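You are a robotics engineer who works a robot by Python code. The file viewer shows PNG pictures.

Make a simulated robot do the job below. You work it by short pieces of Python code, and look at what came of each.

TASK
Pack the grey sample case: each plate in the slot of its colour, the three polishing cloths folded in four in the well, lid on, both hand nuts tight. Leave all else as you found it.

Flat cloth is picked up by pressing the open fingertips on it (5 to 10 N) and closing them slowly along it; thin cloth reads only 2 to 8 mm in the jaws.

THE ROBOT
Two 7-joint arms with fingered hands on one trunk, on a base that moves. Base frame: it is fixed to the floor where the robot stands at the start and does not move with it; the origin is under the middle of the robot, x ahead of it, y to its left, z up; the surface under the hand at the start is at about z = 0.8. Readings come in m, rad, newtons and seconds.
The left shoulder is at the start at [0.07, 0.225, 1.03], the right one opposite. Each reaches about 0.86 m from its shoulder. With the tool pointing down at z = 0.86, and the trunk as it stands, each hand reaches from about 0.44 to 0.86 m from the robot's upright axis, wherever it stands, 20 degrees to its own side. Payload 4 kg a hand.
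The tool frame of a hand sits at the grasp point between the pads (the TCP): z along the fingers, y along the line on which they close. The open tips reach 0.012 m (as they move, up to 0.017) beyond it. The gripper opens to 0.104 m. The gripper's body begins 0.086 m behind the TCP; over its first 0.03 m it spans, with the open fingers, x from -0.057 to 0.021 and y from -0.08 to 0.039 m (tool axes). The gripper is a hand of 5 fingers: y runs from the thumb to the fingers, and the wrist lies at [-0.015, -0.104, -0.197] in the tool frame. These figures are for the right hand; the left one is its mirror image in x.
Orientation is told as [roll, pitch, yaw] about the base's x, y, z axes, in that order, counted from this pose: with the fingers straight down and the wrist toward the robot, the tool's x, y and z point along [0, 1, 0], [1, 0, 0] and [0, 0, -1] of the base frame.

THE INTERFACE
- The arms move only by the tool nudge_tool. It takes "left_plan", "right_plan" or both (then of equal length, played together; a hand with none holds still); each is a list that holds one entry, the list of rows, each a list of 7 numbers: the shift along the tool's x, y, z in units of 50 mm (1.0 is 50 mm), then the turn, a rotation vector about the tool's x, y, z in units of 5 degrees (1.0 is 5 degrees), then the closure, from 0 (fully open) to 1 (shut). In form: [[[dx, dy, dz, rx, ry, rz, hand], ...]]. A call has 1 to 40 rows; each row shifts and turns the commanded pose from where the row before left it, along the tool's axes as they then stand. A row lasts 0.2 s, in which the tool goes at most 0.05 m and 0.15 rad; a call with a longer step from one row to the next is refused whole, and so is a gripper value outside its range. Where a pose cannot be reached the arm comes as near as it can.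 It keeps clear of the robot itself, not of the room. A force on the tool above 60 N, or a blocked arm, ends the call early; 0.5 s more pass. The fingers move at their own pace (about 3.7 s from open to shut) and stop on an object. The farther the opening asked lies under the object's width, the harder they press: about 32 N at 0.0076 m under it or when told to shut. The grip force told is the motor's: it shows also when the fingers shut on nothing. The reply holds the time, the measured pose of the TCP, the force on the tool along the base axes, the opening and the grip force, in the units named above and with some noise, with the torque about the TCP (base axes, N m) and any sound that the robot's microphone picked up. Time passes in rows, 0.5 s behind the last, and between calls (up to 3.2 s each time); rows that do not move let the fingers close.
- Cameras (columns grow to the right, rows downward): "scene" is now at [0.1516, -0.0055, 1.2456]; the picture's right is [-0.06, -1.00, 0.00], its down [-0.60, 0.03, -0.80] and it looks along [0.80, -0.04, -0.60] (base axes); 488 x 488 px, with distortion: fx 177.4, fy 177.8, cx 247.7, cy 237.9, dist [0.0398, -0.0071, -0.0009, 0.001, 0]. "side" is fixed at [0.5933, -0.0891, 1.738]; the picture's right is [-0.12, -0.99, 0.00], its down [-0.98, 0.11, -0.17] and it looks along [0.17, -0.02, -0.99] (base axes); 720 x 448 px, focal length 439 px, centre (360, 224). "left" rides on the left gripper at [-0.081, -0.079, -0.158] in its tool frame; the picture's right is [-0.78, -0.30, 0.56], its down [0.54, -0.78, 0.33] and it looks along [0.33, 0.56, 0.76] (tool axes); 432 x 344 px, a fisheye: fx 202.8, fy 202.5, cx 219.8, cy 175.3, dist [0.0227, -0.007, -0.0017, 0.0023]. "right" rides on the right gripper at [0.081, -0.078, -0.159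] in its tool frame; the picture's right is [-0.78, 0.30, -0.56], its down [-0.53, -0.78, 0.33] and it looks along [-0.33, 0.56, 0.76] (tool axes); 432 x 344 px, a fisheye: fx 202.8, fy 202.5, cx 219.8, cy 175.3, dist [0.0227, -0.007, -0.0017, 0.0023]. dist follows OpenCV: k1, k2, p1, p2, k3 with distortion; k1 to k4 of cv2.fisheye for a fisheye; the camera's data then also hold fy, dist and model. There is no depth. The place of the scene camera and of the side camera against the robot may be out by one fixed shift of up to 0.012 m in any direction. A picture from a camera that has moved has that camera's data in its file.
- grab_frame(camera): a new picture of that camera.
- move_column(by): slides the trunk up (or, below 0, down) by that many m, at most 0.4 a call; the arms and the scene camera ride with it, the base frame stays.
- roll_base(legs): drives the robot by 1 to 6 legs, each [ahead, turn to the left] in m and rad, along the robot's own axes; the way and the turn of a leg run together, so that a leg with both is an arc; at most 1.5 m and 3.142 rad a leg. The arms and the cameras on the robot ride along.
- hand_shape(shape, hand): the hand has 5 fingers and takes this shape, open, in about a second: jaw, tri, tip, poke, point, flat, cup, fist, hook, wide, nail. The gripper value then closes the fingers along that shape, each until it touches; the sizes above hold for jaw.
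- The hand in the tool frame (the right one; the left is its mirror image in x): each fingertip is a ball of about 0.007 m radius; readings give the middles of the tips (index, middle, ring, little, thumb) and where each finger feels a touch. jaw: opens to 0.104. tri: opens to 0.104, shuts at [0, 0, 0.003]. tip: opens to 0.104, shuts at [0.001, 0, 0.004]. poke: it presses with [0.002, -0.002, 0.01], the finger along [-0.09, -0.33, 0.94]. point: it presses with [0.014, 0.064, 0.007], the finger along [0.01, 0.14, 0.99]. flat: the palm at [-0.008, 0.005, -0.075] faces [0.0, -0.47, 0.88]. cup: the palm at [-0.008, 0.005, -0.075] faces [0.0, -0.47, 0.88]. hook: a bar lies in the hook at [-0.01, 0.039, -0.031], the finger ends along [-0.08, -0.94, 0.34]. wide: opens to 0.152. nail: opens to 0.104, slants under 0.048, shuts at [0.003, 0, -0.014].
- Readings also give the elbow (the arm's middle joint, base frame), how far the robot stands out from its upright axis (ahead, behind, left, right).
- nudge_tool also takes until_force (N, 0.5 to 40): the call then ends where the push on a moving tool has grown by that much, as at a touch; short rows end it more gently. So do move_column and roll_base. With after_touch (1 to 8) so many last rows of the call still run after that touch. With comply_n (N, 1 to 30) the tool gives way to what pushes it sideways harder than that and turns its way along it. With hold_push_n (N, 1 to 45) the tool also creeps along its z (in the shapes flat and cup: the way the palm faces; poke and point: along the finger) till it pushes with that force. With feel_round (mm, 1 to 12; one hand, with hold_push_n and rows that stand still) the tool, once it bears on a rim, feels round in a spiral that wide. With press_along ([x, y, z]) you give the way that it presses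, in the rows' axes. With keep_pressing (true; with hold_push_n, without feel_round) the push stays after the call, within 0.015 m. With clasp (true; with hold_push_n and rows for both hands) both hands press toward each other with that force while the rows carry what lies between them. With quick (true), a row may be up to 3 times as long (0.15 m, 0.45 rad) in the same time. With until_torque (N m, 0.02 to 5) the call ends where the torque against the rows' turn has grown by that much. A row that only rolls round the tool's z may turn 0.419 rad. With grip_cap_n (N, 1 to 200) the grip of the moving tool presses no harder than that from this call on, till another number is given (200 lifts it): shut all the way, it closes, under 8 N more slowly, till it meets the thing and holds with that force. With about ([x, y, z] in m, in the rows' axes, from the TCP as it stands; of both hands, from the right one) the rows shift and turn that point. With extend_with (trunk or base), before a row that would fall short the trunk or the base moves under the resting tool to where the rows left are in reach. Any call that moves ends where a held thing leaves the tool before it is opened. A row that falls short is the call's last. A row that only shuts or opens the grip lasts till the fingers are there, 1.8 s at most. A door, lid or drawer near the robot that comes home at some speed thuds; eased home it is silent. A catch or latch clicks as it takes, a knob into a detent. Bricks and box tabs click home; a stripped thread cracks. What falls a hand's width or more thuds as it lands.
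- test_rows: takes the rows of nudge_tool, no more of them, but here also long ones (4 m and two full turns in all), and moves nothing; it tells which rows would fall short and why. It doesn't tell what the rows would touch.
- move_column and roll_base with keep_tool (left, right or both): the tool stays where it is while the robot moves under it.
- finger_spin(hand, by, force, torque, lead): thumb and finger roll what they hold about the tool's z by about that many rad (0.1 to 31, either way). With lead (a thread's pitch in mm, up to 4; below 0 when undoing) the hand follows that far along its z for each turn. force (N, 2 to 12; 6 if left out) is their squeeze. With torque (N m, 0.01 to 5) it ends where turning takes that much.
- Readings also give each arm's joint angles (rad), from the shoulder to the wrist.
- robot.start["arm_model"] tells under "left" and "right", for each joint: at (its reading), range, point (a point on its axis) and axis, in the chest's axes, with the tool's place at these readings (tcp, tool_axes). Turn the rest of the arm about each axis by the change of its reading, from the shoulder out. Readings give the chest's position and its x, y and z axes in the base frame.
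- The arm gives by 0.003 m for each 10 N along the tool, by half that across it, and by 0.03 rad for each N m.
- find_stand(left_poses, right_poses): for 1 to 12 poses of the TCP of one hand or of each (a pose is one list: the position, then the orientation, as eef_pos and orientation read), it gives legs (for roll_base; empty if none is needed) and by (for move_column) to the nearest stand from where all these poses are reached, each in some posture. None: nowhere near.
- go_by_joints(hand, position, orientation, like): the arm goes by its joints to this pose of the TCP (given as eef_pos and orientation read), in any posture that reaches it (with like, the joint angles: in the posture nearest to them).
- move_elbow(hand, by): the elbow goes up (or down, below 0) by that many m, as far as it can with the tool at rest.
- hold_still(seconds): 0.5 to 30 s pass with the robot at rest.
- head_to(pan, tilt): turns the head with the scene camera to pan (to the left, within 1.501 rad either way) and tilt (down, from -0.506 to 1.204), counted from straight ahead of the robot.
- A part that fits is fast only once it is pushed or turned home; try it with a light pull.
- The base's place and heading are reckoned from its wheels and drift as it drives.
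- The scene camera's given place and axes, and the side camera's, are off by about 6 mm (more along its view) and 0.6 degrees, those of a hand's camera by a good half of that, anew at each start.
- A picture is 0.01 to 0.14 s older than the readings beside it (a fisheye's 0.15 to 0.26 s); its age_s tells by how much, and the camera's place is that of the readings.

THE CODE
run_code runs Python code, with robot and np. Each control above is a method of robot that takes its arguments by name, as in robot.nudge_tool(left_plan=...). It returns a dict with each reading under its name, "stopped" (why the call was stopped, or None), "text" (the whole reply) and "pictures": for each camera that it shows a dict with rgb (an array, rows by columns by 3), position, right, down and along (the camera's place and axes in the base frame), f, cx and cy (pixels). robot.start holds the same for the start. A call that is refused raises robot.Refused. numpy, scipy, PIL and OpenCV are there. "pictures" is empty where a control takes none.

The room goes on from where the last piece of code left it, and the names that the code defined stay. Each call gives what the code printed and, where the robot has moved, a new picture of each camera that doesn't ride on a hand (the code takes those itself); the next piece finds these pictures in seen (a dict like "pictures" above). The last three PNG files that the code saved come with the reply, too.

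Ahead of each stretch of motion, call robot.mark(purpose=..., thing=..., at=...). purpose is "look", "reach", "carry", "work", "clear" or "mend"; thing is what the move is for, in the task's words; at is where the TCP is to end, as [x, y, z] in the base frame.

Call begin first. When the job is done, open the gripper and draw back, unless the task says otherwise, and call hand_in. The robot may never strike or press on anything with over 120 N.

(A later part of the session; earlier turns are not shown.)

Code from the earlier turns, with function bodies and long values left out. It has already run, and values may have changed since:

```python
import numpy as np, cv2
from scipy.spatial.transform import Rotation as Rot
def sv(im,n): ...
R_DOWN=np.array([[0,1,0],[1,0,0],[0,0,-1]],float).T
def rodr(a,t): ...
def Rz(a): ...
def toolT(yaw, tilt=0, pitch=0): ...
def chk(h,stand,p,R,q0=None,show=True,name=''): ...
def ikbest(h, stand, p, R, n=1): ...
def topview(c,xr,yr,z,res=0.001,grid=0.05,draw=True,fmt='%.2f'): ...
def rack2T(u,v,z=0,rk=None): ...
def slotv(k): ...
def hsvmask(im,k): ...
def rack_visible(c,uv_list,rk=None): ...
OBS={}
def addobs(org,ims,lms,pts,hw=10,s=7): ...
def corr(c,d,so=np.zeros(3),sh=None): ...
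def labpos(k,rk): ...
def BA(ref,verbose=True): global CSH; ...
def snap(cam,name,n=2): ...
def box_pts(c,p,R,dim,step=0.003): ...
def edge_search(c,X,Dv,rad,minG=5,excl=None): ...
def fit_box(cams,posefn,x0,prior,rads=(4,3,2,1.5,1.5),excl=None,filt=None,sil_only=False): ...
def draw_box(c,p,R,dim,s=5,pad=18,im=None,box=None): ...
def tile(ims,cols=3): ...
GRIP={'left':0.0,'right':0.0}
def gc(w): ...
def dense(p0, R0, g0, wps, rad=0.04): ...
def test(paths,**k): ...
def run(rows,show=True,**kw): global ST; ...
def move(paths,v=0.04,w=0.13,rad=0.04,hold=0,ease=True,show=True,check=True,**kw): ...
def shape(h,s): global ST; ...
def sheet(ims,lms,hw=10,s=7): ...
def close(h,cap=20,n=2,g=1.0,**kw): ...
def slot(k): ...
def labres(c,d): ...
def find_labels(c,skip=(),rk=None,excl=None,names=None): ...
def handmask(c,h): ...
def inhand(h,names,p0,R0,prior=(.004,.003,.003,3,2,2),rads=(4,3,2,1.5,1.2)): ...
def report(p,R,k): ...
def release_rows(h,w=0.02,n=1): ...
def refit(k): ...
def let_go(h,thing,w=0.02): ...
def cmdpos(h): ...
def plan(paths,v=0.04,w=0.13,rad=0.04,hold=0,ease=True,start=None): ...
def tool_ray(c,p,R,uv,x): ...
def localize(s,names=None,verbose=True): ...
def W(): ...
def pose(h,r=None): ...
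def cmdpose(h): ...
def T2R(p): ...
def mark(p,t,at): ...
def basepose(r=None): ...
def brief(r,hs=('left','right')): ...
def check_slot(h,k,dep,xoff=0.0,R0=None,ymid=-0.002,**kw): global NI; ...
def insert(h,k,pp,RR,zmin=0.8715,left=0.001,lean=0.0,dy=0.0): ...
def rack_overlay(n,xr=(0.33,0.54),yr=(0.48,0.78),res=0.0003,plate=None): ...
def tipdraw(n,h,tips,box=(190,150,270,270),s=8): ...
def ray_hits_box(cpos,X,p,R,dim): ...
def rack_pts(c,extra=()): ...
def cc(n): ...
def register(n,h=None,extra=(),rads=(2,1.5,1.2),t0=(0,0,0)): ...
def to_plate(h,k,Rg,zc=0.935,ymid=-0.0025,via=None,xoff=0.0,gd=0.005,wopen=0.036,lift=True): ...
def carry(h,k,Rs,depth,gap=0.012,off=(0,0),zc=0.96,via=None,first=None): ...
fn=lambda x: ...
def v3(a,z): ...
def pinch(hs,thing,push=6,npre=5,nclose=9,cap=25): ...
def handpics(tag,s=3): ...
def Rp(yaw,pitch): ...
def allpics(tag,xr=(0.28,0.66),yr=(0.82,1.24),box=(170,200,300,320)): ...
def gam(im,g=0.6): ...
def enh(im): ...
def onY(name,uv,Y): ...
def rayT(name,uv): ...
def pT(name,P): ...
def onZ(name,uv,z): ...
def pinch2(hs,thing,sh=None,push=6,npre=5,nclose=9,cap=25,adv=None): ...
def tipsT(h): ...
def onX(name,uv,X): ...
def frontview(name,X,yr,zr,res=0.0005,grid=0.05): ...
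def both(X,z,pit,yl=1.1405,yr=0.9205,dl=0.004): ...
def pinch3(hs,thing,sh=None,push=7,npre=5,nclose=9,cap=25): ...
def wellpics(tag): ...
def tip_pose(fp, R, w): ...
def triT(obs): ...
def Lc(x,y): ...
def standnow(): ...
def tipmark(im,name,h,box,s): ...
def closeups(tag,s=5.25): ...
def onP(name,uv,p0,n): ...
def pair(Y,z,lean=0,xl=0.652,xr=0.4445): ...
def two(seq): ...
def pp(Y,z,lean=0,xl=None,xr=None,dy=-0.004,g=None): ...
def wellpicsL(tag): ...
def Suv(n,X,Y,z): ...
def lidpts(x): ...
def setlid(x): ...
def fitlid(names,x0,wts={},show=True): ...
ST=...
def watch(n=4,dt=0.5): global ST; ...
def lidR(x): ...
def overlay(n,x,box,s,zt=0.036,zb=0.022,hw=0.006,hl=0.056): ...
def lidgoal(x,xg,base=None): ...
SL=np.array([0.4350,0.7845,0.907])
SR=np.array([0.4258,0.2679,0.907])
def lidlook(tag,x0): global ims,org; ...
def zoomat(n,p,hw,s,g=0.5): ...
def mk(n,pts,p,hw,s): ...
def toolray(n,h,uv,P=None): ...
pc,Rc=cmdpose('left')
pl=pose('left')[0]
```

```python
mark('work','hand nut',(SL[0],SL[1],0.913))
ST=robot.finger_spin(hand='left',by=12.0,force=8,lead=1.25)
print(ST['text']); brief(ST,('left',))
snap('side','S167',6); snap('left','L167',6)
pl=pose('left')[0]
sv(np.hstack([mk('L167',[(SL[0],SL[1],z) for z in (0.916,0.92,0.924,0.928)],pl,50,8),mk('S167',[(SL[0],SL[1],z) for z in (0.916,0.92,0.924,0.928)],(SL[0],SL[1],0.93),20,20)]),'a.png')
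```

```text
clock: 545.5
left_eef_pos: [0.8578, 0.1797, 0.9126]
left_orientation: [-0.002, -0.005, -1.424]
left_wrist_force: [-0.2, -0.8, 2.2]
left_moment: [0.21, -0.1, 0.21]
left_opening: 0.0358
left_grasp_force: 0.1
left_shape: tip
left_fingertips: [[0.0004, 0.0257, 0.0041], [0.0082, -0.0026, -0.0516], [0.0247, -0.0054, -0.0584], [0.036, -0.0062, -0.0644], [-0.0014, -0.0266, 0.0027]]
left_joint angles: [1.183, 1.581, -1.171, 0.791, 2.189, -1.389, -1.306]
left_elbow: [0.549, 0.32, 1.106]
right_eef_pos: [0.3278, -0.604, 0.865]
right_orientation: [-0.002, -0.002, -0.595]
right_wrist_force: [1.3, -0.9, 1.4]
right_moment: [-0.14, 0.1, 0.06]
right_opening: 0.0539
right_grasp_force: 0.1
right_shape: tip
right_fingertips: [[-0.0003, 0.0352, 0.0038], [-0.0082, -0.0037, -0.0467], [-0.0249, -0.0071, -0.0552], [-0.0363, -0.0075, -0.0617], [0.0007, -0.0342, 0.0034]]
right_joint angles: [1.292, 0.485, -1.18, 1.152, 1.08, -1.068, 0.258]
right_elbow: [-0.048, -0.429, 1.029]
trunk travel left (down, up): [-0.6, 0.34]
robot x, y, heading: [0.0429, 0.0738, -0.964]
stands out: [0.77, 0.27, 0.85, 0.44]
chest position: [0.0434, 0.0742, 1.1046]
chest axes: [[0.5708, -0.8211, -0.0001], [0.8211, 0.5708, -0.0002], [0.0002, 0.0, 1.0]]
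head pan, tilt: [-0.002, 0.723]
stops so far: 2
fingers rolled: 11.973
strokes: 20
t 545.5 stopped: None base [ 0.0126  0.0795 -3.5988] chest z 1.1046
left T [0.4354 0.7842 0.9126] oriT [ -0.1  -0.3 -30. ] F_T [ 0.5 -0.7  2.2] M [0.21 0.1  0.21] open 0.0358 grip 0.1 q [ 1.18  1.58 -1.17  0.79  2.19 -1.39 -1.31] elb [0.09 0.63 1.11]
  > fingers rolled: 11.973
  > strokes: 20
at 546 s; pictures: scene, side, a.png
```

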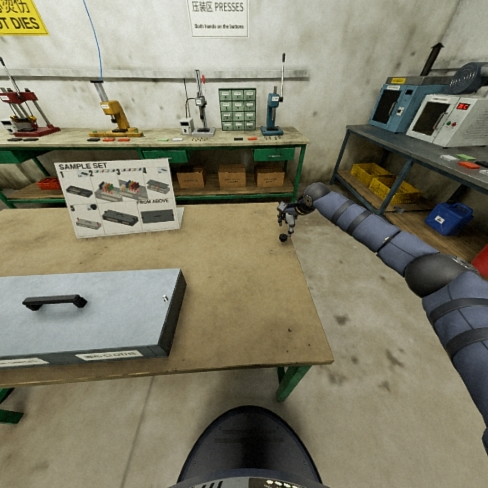

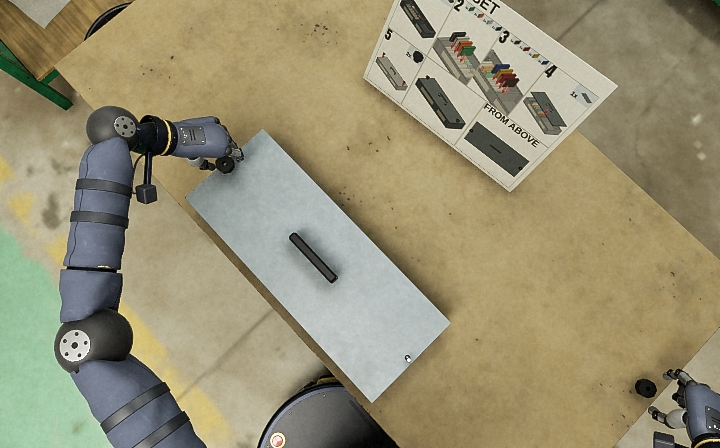

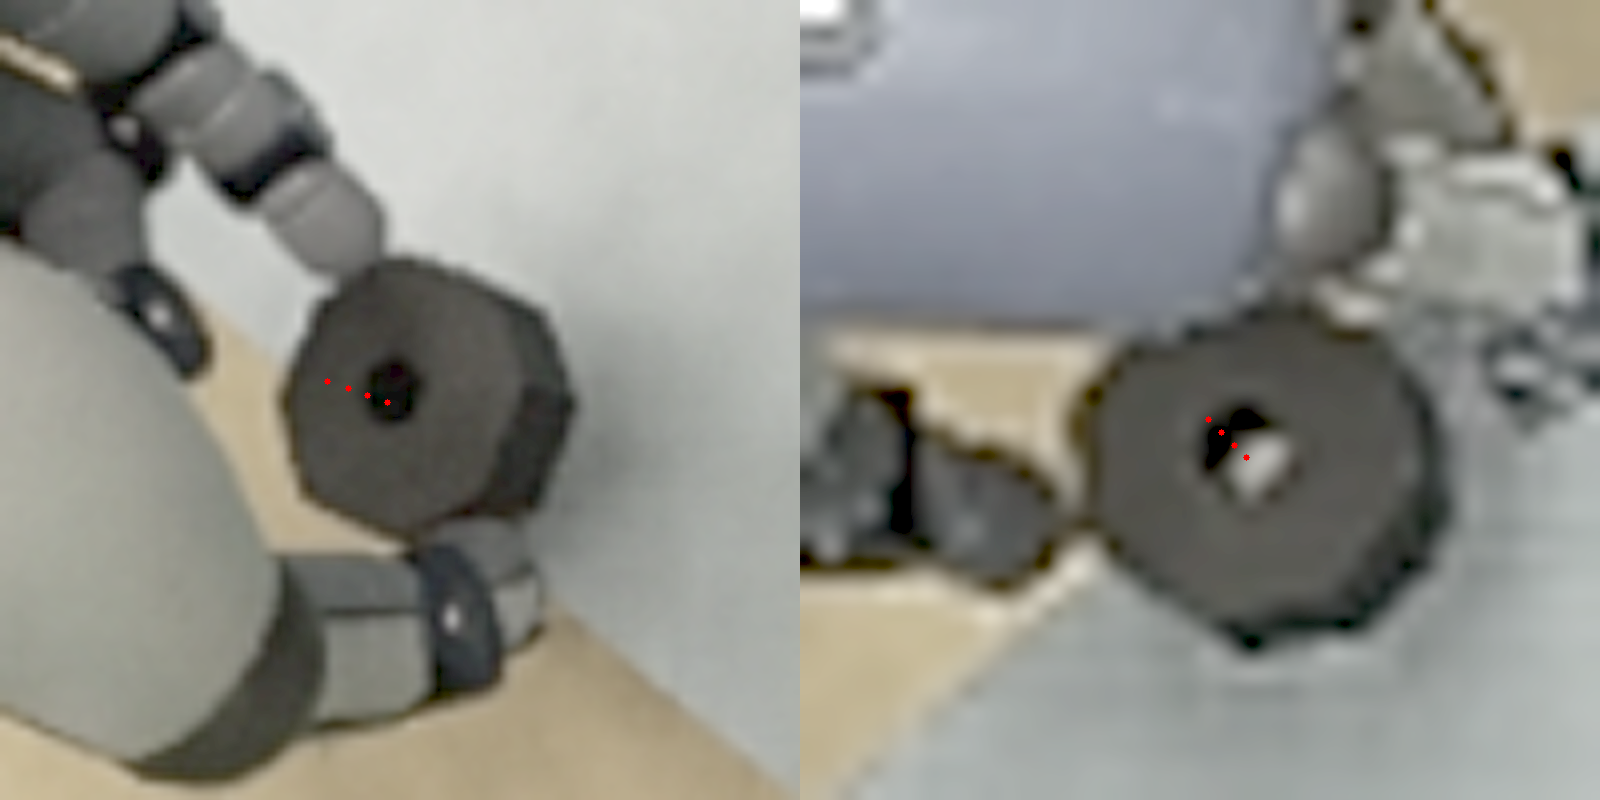

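```python
mark('work','hand nut',(SL[0],SL[1],0.912))
ST=robot.finger_spin(hand='left',by=7.0,force=10,lead=1.25,torque=0.15)
brief(ST,('left',)); print(ST['text'].split('stops so far')[1])
snap('side','S168',6); snap('left','L168',6)
pl=pose('left')[0]
sv(np.hstack([mk('L168',[(SL[0],SL[1],z) for z in (0.916,0.92,0.924,0.928)],pl,50,8),mk('S168',[(SL[0],SL[1],z) for z in (0.916,0.92,0.924,0.928)],(SL[0],SL[1],0.93),20,20)]),'a.png')
```

```text
t 570.3 stopped: None base [ 0.0126  0.0795 -3.5988] chest z 1.1046
left T [0.4353 0.7844 0.9114] oriT [ -0.1  -0.3 -30. ] F_T [ 1.4 -0.   1. ] M [0.03 0.18 0.02] open 0.0381 grip 0.0 q [ 1.18  1.58 -1.18  0.79  2.19 -1.39 -1.31] elb [0.09 0.63 1.11]
  > left_mean force: [-0.11, 0.3, 2.36]
  > right_mean force: [1.19, -0.77, 1.35]
  > fingers rolled: 6.981
  > strokes: 11
: 2
fingers rolled: 6.981
strokes: 11
at 570 s; pictures: scene, side, a.png
```

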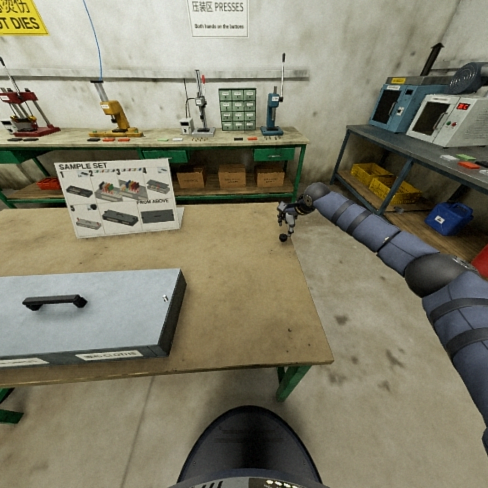

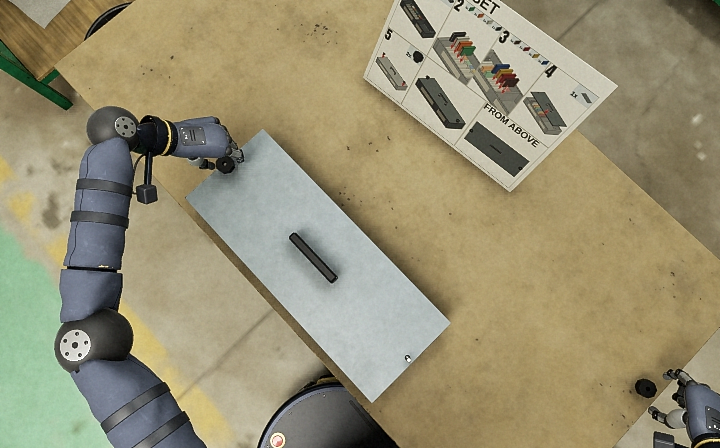

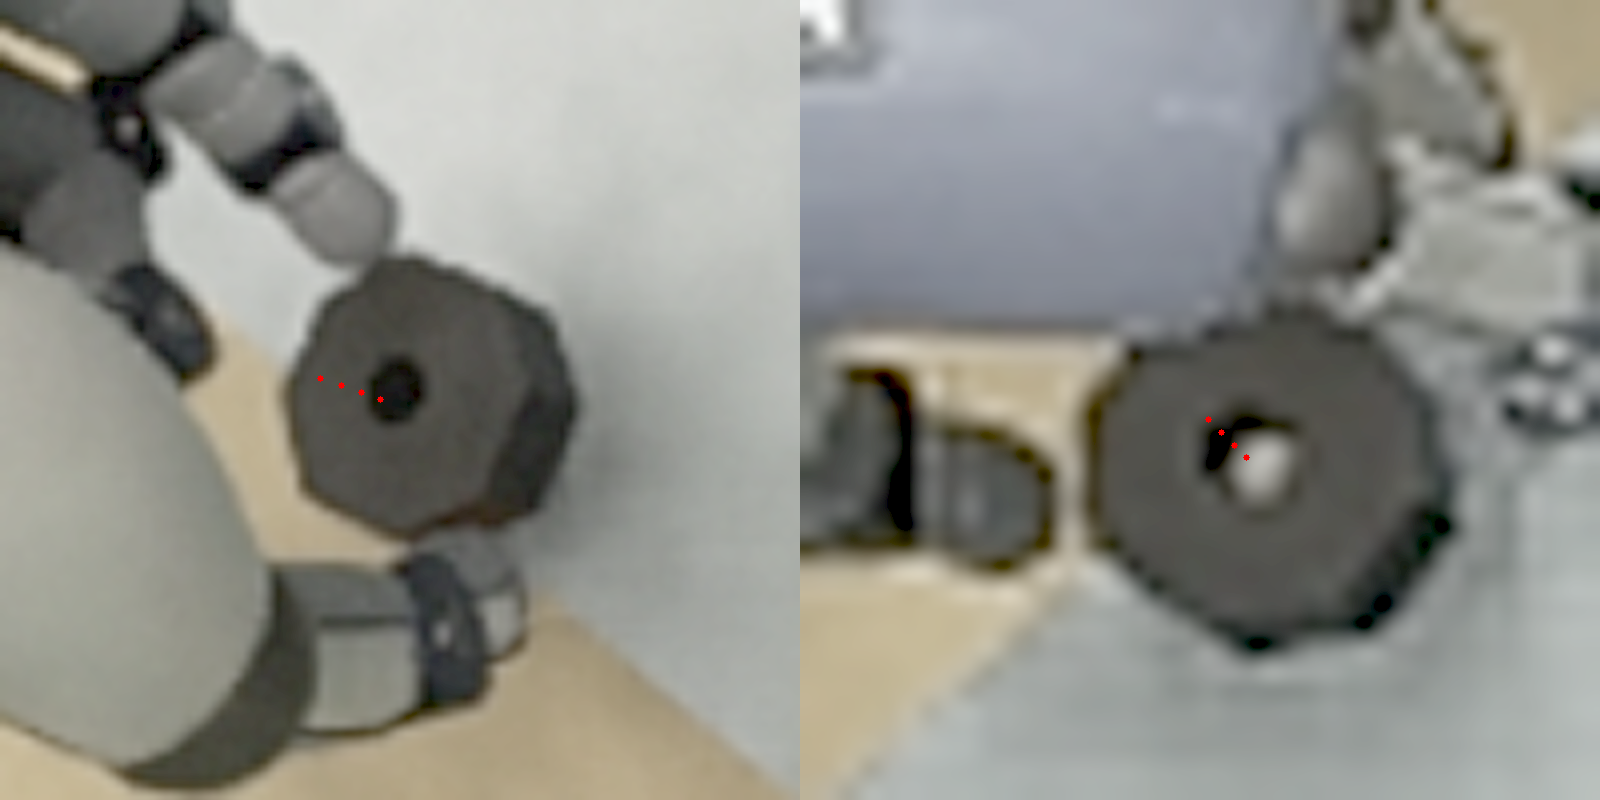

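```python
mark('work','hand nut',(SL[0],SL[1],0.910))
ST=robot.finger_spin(hand='left',by=9.0,force=12,lead=1.75,torque=0.6)
brief(ST,('left',)); print(ST['text'].split('stops so far')[1])
snap('side','S169',6); snap('left','L169',6)
pl=pose('left')[0]
sv(np.hstack([mk('L169',[(SL[0],SL[1],z) for z in (0.912,0.916,0.92,0.924)],pl,50,8),mk('S169',[(SL[0],SL[1],z) for z in (0.912,0.916,0.92,0.924)],(SL[0],SL[1],0.93),20,20)]),'a.png')
```

```text
t 625.7 stopped: the grip shut on nothing base [ 0.0126  0.0795 -3.5988] chest z 1.1046
left T [0.4214 0.7743 0.9198] oriT [  0.2  -1.  -57.3] F_T [-4.4 -1.9 -0.4] M [-0.27 -0.2   0.11] open 0.0029 grip 26.6 q [ 1.37  1.33 -0.97  0.34  1.82 -1.87 -1.83] elb [0.16 0.61 1.1 ]
  > left_mean force: [-3.37, 1.29, 0.59]
  > left_touch: [[0.0031, 0.0102, 0.0108], -, -, -, [0.0091, -0.0171, 0.0099]]
  > right_mean force: [0.91, 0.45, 0.18]
  > fingers rolled: 5.777
  > strokes: 12
  > stopped: the grip shut on nothing
: 2
fingers rolled: 5.777
strokes: 12
stopped: the grip shut on nothing
at 626 s; pictures: scene, side, a.png
```

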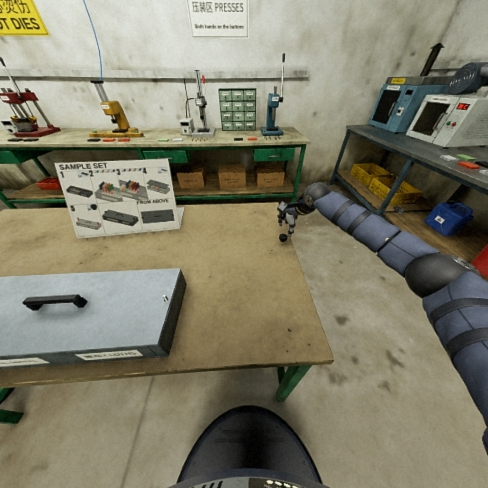

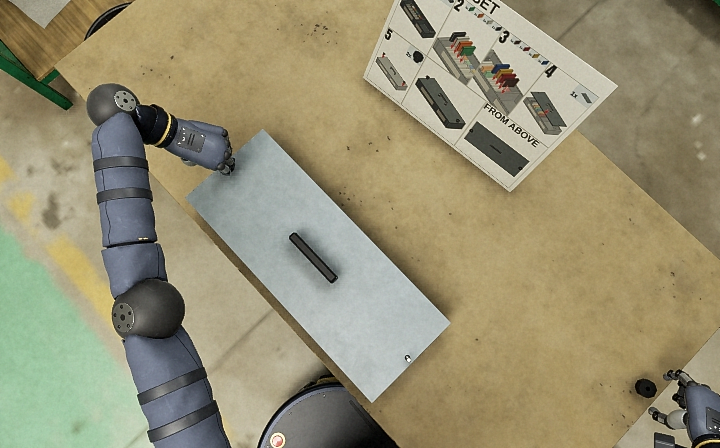

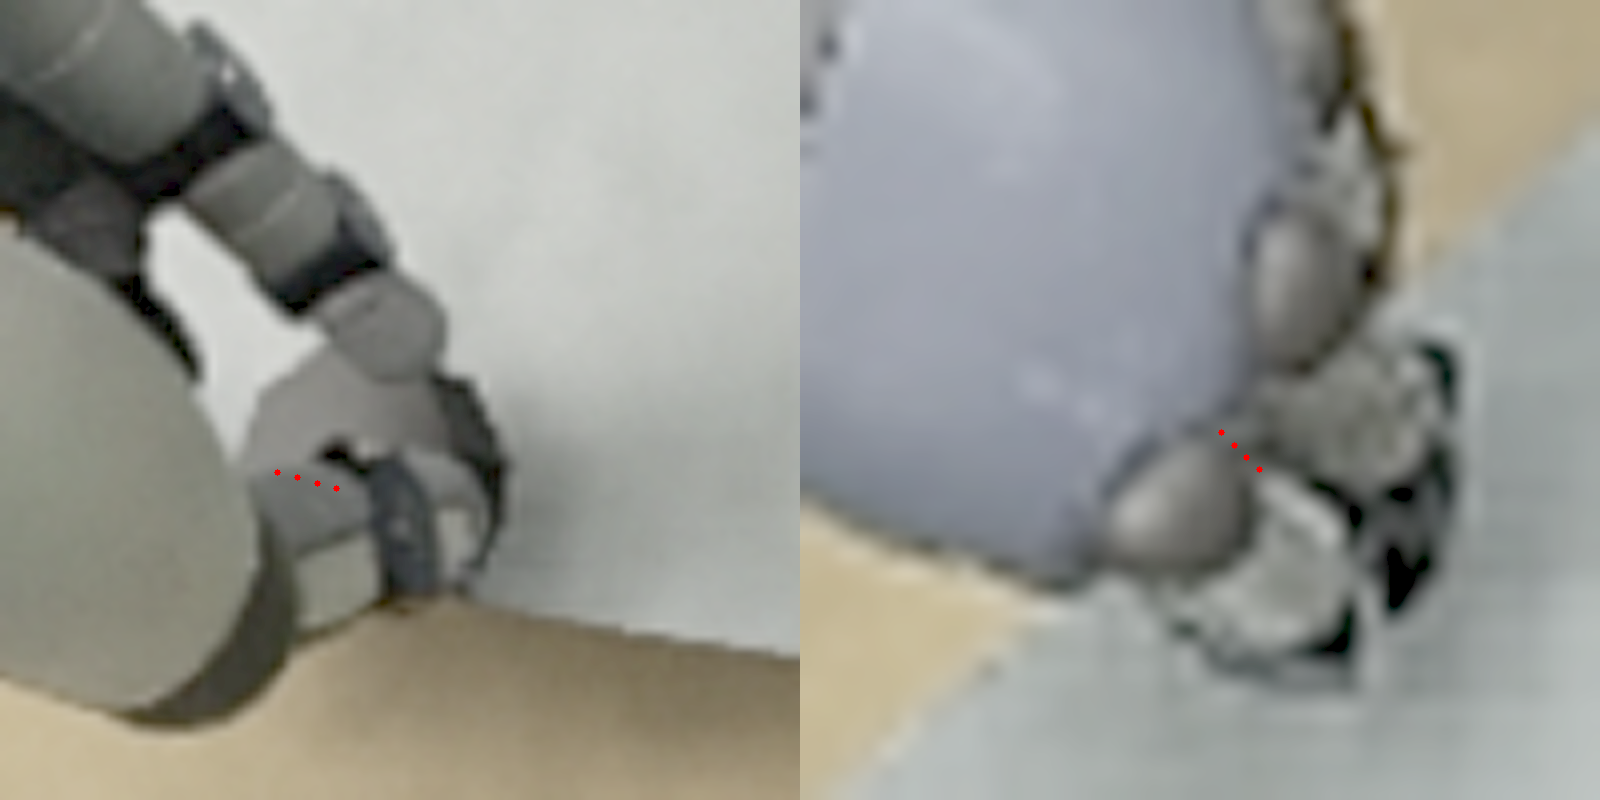

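```python
GRIP['left']=1.0
pc,Rc=cmdpose('left'); print(pc,Rot.from_matrix(Rc@R_DOWN.T).as_euler('xyz',degrees=True)); print(tipsT('left').tolist())
stand=standnow()
print({yw:round(ikbest('left',stand,np.array([SL[0],SL[1],0.911]),toolT(yw))[1],2) for yw in range(-60,151,15)})
print({yw:round(ikbest('right',stand,np.array([SR[0],SR[1],0.911]),toolT(yw))[1],2) for yw in range(-30,181,15)})
snap('scene','C169',4)
OBS['S169']={}
ims=['S169','C169']; img,org=sheet(ims,['lhR','lBL','lBR','lFL','lFR'],10,12); sv(img,'c.png')
```

```text
[0.4237 0.7748 0.9201] [  0.382   -1.0619 -57.2994]
[[0.4241, 0.7662, 0.9146], [0.4251, 0.7829, 0.9769], [0.4378, 0.7948, 0.9839], [0.4466, 0.8011, 0.9886], [0.4158, 0.789, 0.9164]]
{-60: 0, -45: 0.35, -30: 0.45, -15: 0.45, 0: 0.45, 15: 0.45, 30: 0.45, 45: 0.45, 60: 0.45, 75: 0.45, 90: 0.45, 105: 0.25, 120: 0.25, 135: 0.15, 150: 0.15}
{-30: 0, -15: 0, 0: 0.05, 15: 0.15, 30: 0.25, 45: 0.25, 60: 0.35, 75: 0.35, 90: 0.35, 105: 0.35, 120: 0.25, 135: 0.15, 150: 0.05, 165: 0, 180: 0}
at 626 s; pictures: scene, side, c.png
```

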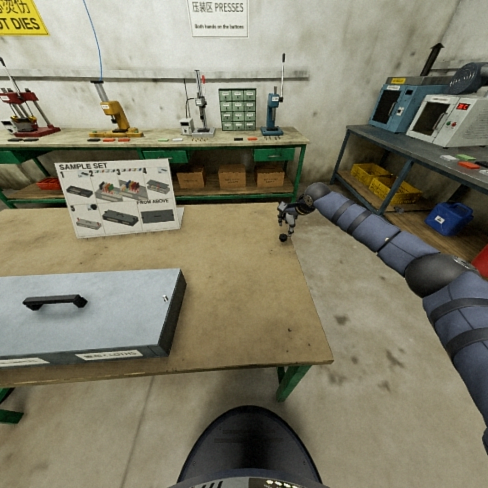

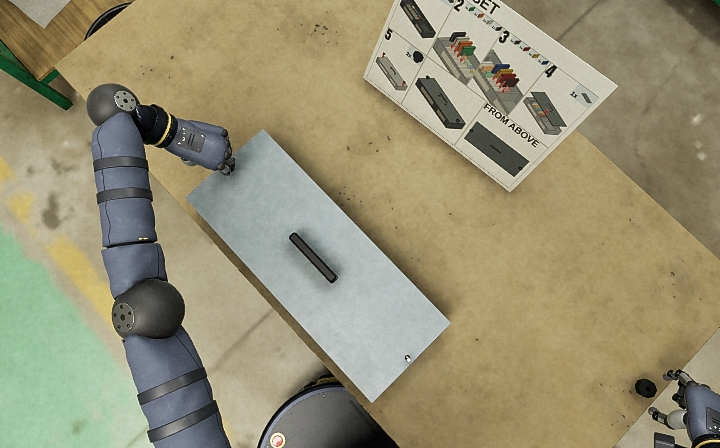

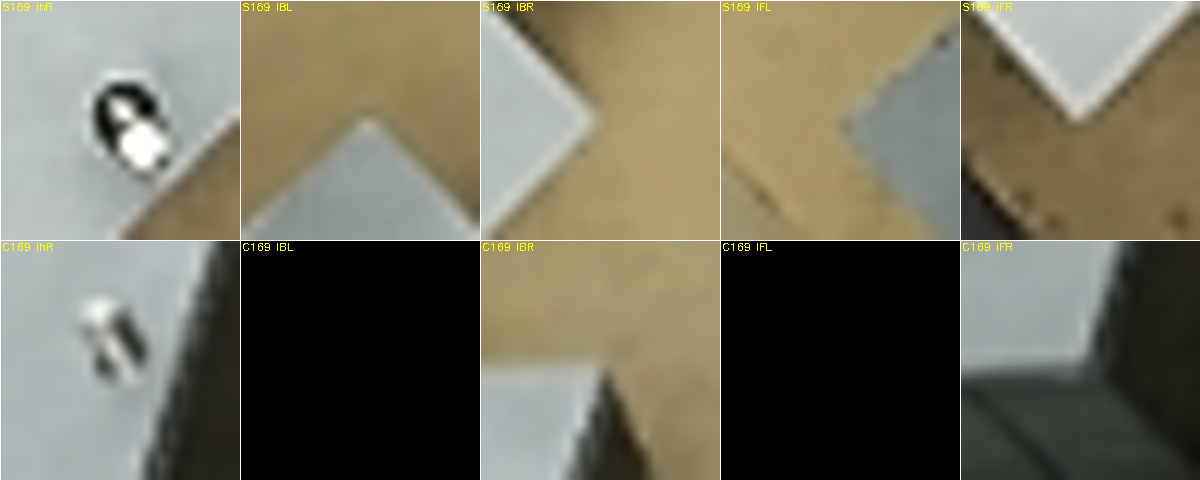

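```python
mark('mend','hand nut',(SL[0],SL[1],0.935))
move({'left':[((0.423,0.776,0.932),toolT(-50),gc(0.015)),((0.433,0.783,0.938),toolT(0),gc(0.045)),((SL[0],SL[1],0.936),toolT(60),gc(0.05))]},v=0.012,w=0.13,hold=1)
a=snap('left','L170',8); snap('side','S170',6)
sv(np.hstack([mk('L170',[(SL[0],SL[1],z) for z in (0.908,0.912,0.916,0.92)],(SL[0],SL[1],0.91),40,10),gam(topview(a,(SL[0]-0.03,SL[0]+0.03),(SL[1]-0.03,SL[1]+0.03),0.914,0.06/800,0.005),0.5)]),'a.png')
print([l for l in ST['text'].split('\n') if 'allow' in l])
```

```text
t 629.7 stopped: None base [ 0.0126  0.0795 -3.5988] chest z 1.1049
left T [0.4352 0.7853 0.9357] oriT [-0.1 -0.2 60.1] F_T [-0.3 -0.   2. ] M [-0.09 -0.04  0.06] open 0.0474 grip 0.1 q [ 0.56  1.91 -0.82  1.54  1.29 -0.97  1.07] elb [0.03 0.62 1.19]
["left joints allow a turn about the tool's z of: [1.92, -1.047]"]
at 630 s; pictures: scene, side, a.png
```

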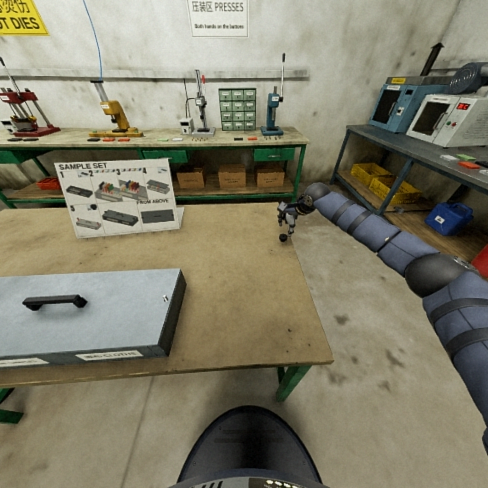

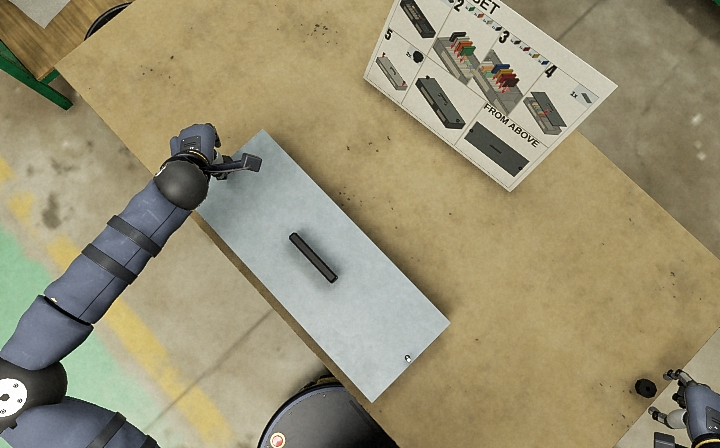

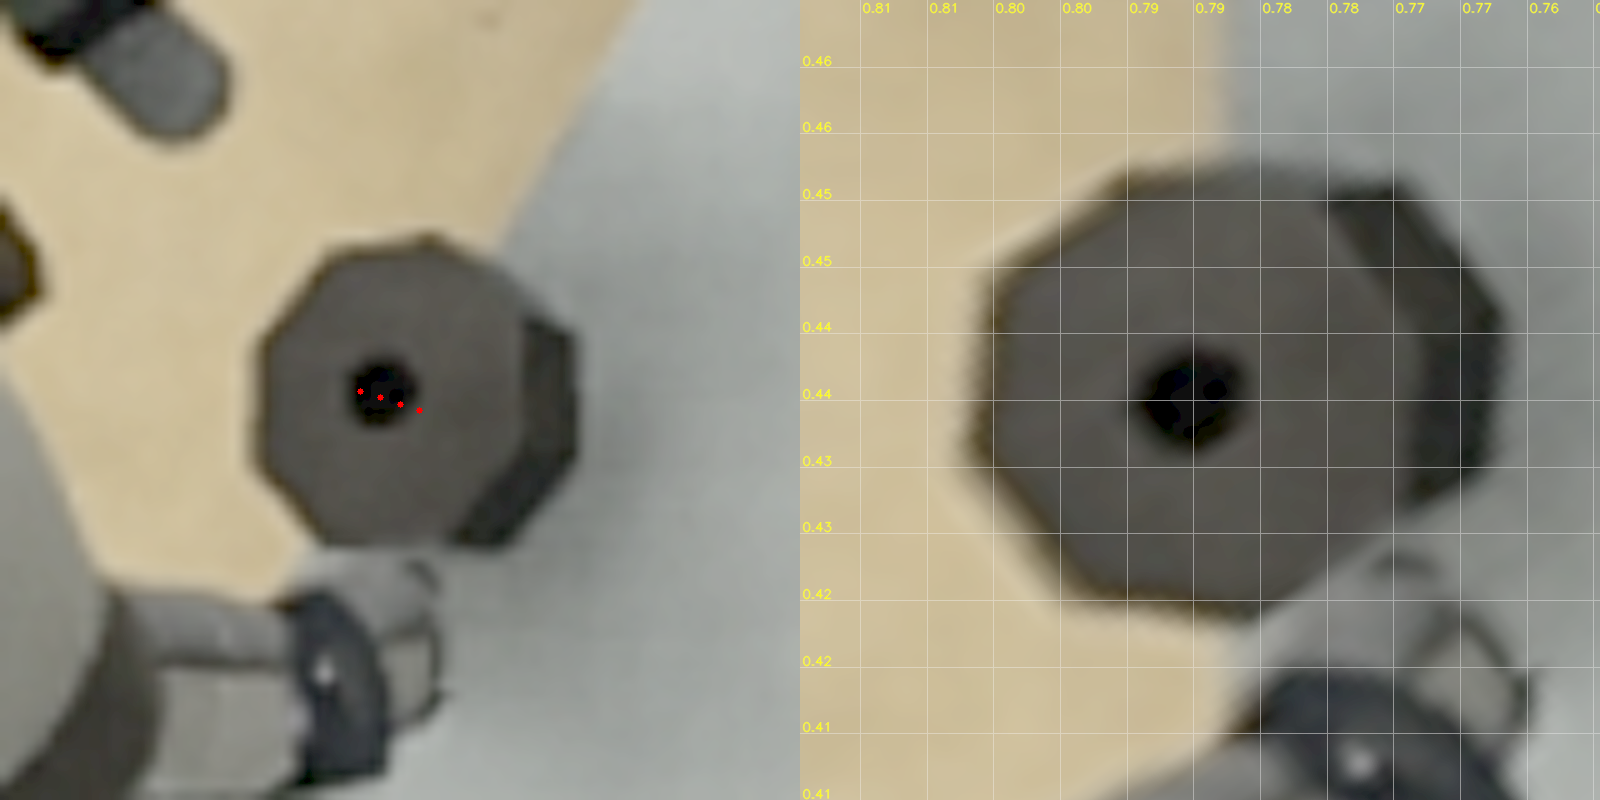

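```python
mark('work','hand nut',(0.4352,0.7845,0.9125))
move({'left':[((0.4352,0.7845,0.9125),toolT(85),gc(0.044))]},v=0.01,w=0.1)
close('left',200,n=2); M0=np.array(ST['left_moment']); print(np.round(ST['left_fingertips'],4)[[0,4]].tolist())
snap('left','L171',6)
run({'left':[[0,0,0,0,0,0.5,1.0]]*30},until_torque=0.7)
print(np.round(ST['left_fingertips'],4)[[0,4]].tolist(),ST['left_moment'],M0)
snap('left','L172',6)
sv(np.hstack([gam(topview(cc(n),(SL[0]-0.03,SL[0]+0.03),(SL[1]-0.03,SL[1]+0.03),0.915,0.06/800,0.005),0.5) for n in ('L171','L172')]),'a.png')
```

```text
t 631.4 stopped: None base [ 0.0126  0.0795 -3.5988] chest z 1.1049
left T [0.4354 0.7844 0.9118] oriT [-0.2  0.  85.2] F_T [-0.7  0.8 -0.5] M [-0.06 -0.28  0.17] open 0.0441 grip 0.0 q [ 0.48  1.75 -0.66  1.51  1.09 -1.32  1.51] elb [0.06 0.63 1.16]
t 633.1 stopped: None base [ 0.0126  0.0795 -3.5988] chest z 1.1049
left T [0.4357 0.7837 0.912 ] oriT [-0.2 -0.1 85. ] F_T [-0.6 -0.   0.3] M [-0.25 -0.14  0.01] open 0.0215 grip 31.8 q [ 0.48  1.76 -0.66  1.51  1.09 -1.32  1.51] elb [0.06 0.63 1.16]
  > left_mean force: [0.62, 1.25, -0.1]
  > left_touch: [[-0.0001, 0.0166, 0.0029], -, -, -, [-0.0002, -0.0164, 0.0037]]
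  > right_mean force: [0.63, 0.0, -0.76]
[[-0.0002, 0.0202, 0.0041], [0.0007, -0.0207, 0.0035]]
t 636.7 stopped: stopped in row 10 (left hand): the torque grew by the amount asked; the commanded pose is now the measured one base [ 0.0126  0.0795 -3.5988] chest z 1.1049
left T [0.4336 0.784  0.9119] oriT [ 0.3  0.  63. ] F_T [ 0.3 -2.7 -2. ] M [ 0.24 -0.01  0.65] open 0.0221 grip 32.2 q [ 0.53  1.89 -0.84  1.55  1.24 -0.96  1.18] elb [0.04 0.62 1.19]
  > left_touch: [[-0.0005, 0.017, 0.0031], -, -, -, [-0.0042, -0.0167, 0.0032]]
[[-0.0002, 0.0202, 0.0041], [-0.0048, -0.02, 0.0036]] [0.14, -0.19, 0.65] [-0.26  0.11  0.01]
at 637 s; pictures: scene, side, a.png
```

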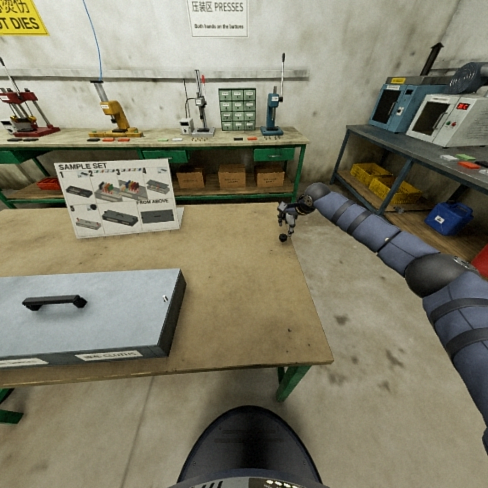

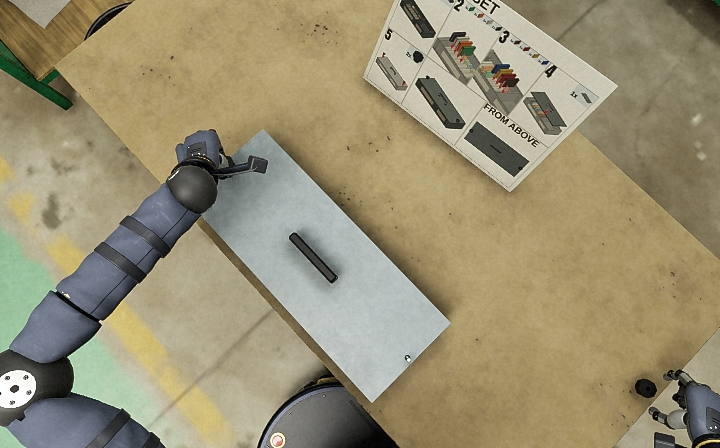

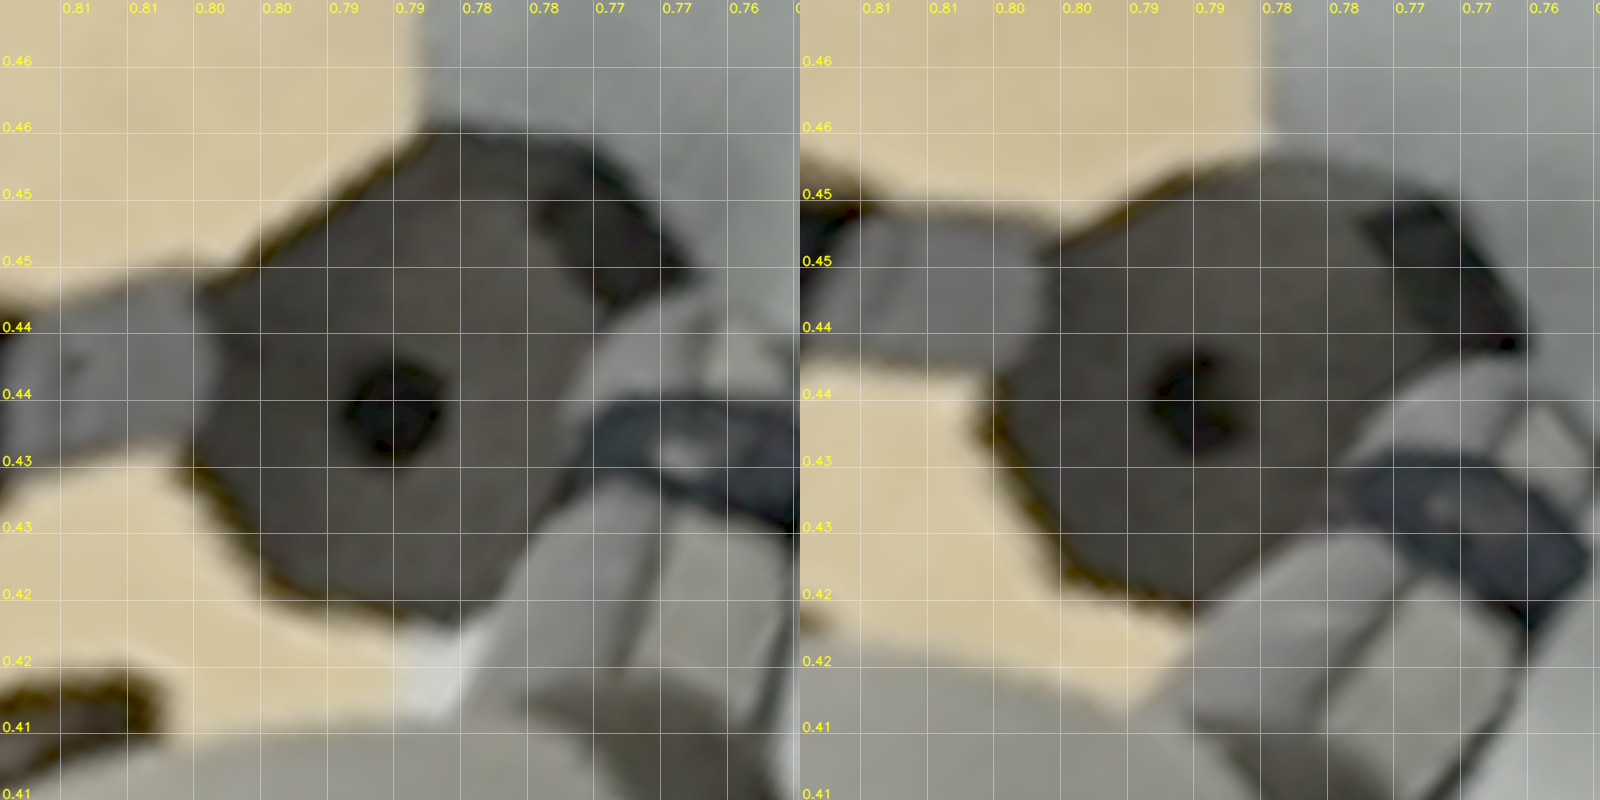

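```python
mark('work','hand nut',(0.4352,0.7845,0.9125))
run({'left':[[0,0,0,0,0,0.3,1.0]]*10},until_torque=0.35)
print(np.round(ST['left_fingertips'],4)[[0,4]].tolist(),ST['left_moment'])
snap('left','L173',6)
sv(np.hstack([gam(topview(cc(n),(SL[0]-0.03,SL[0]+0.03),(SL[1]-0.03,SL[1]+0.03),0.915,0.06/800,0.005),0.5) for n in ('L172','L173')]),'a.png')
```

```text
t 639.4 stopped: None base [ 0.0126  0.0795 -3.5988] chest z 1.1049
left T [0.4333 0.7844 0.9118] oriT [ 0.3  0.  48.7] F_T [-0.2 -2.1  0.7] M [-0.02  0.01  0.79] open 0.0229 grip 31.7 q [ 0.58  1.92 -0.93  1.54  1.4  -0.77  0.85] elb [0.02 0.62 1.2 ]
  > left_touch: [[-0.0009, 0.0169, 0.0032], -, -, -, [-0.0039, -0.0164, 0.003]]
[[0.0009, 0.0209, 0.0042], [-0.0048, -0.02, 0.0036]] [0.0, 0.02, 0.79]
at 639 s; pictures: scene, side, a.png
```

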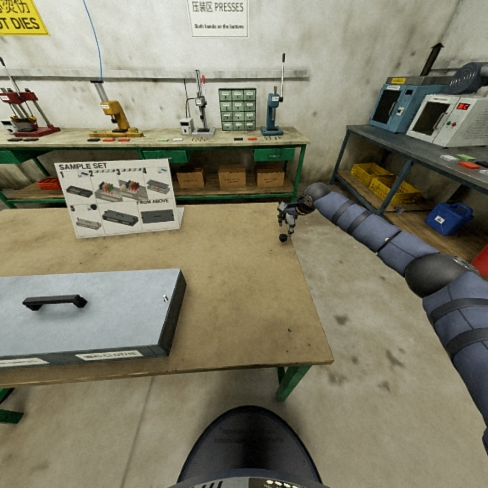

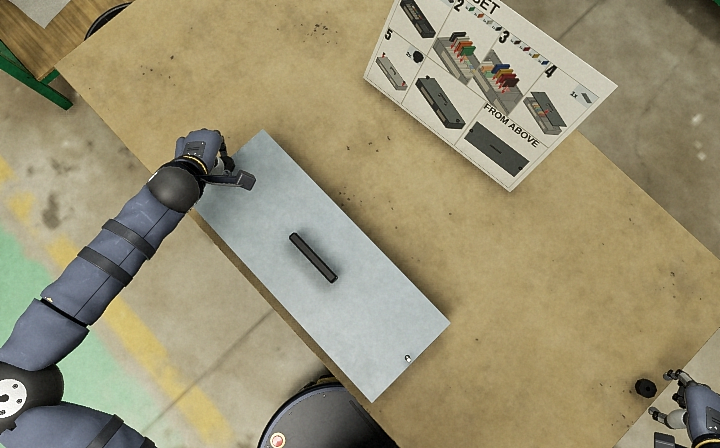

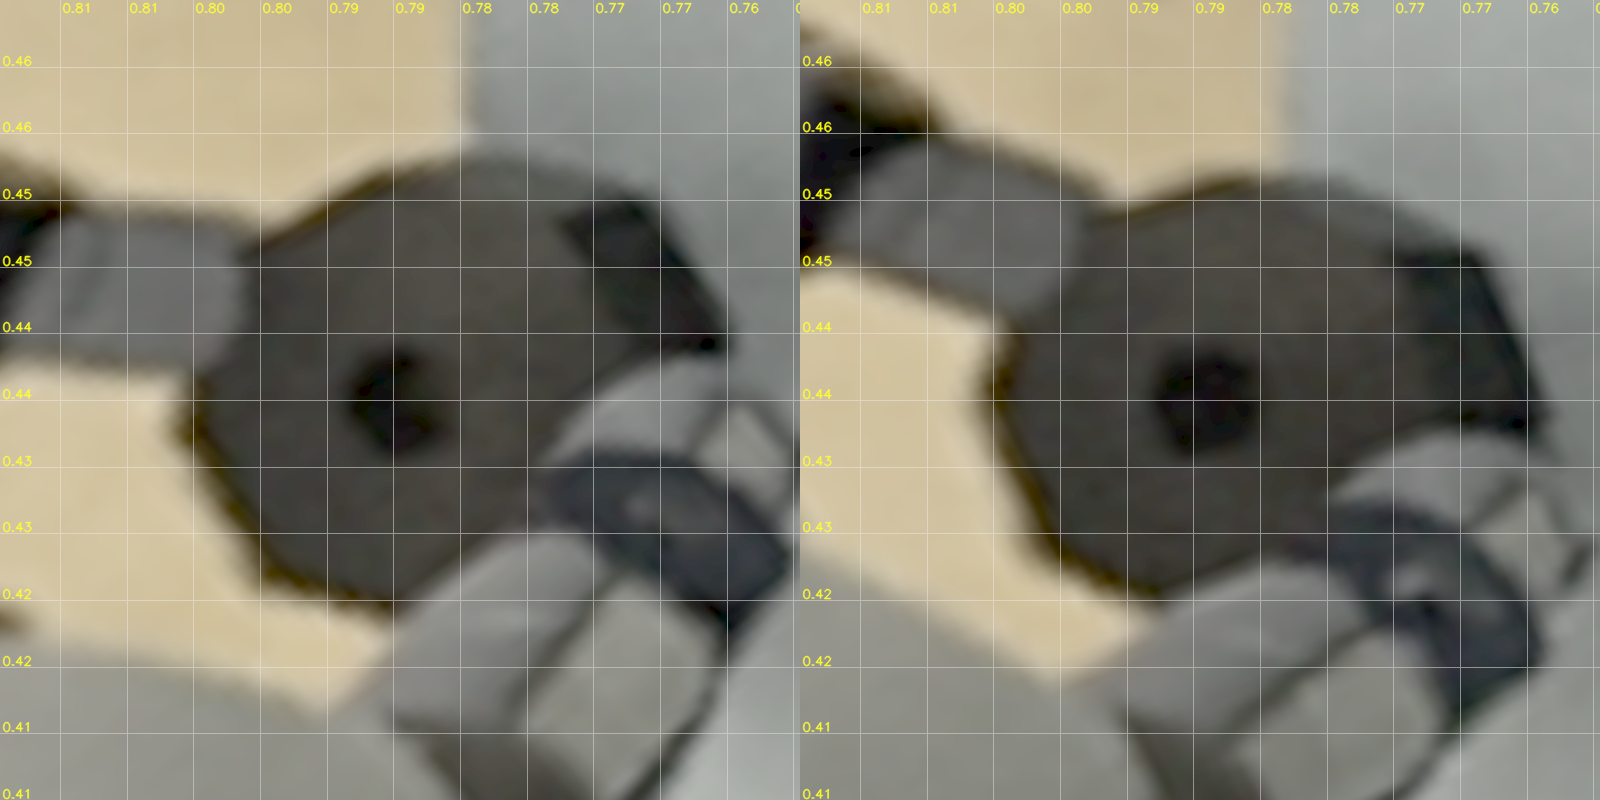

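```python
mark('work','hand nut',(0.4352,0.7845,0.9125))
run({'left':[[0,0,0,0,0,0.4,1.0]]*14},until_torque=0.5)
print(np.round(ST['left_fingertips'],4)[[0,4]].tolist(),ST['left_moment'])
snap('left','L174',6)
sv(np.hstack([gam(topview(cc(n),(SL[0]-0.03,SL[0]+0.03),(SL[1]-0.03,SL[1]+0.03),0.915,0.06/800,0.005),0.5) for n in ('L173','L174')]),'a.png')
```

```text
t 643.8 stopped: None base [ 0.0126  0.0796 -3.5988] chest z 1.1049
left T [0.4369 0.7777 0.9114] oriT [-0.2  0.1 19.8] F_T [  2.7 -11.9   0.7] M [-0.1   0.07  0.56] open 0.0244 grip 32.0 q [ 0.8   1.88 -1.1   1.4   1.9  -0.71 -0.09] elb [0.01 0.62 1.17]
  > left_touch: [[-0.0012, 0.015, 0.0035], -, -, -, [-0.0012, -0.0143, 0.0023]]
[[-0.0009, 0.0193, 0.0028], [-0.004, -0.0186, 0.0017]] [-0.01, 0.12, 0.56]
at 644 s; pictures: scene, side, a.png
```

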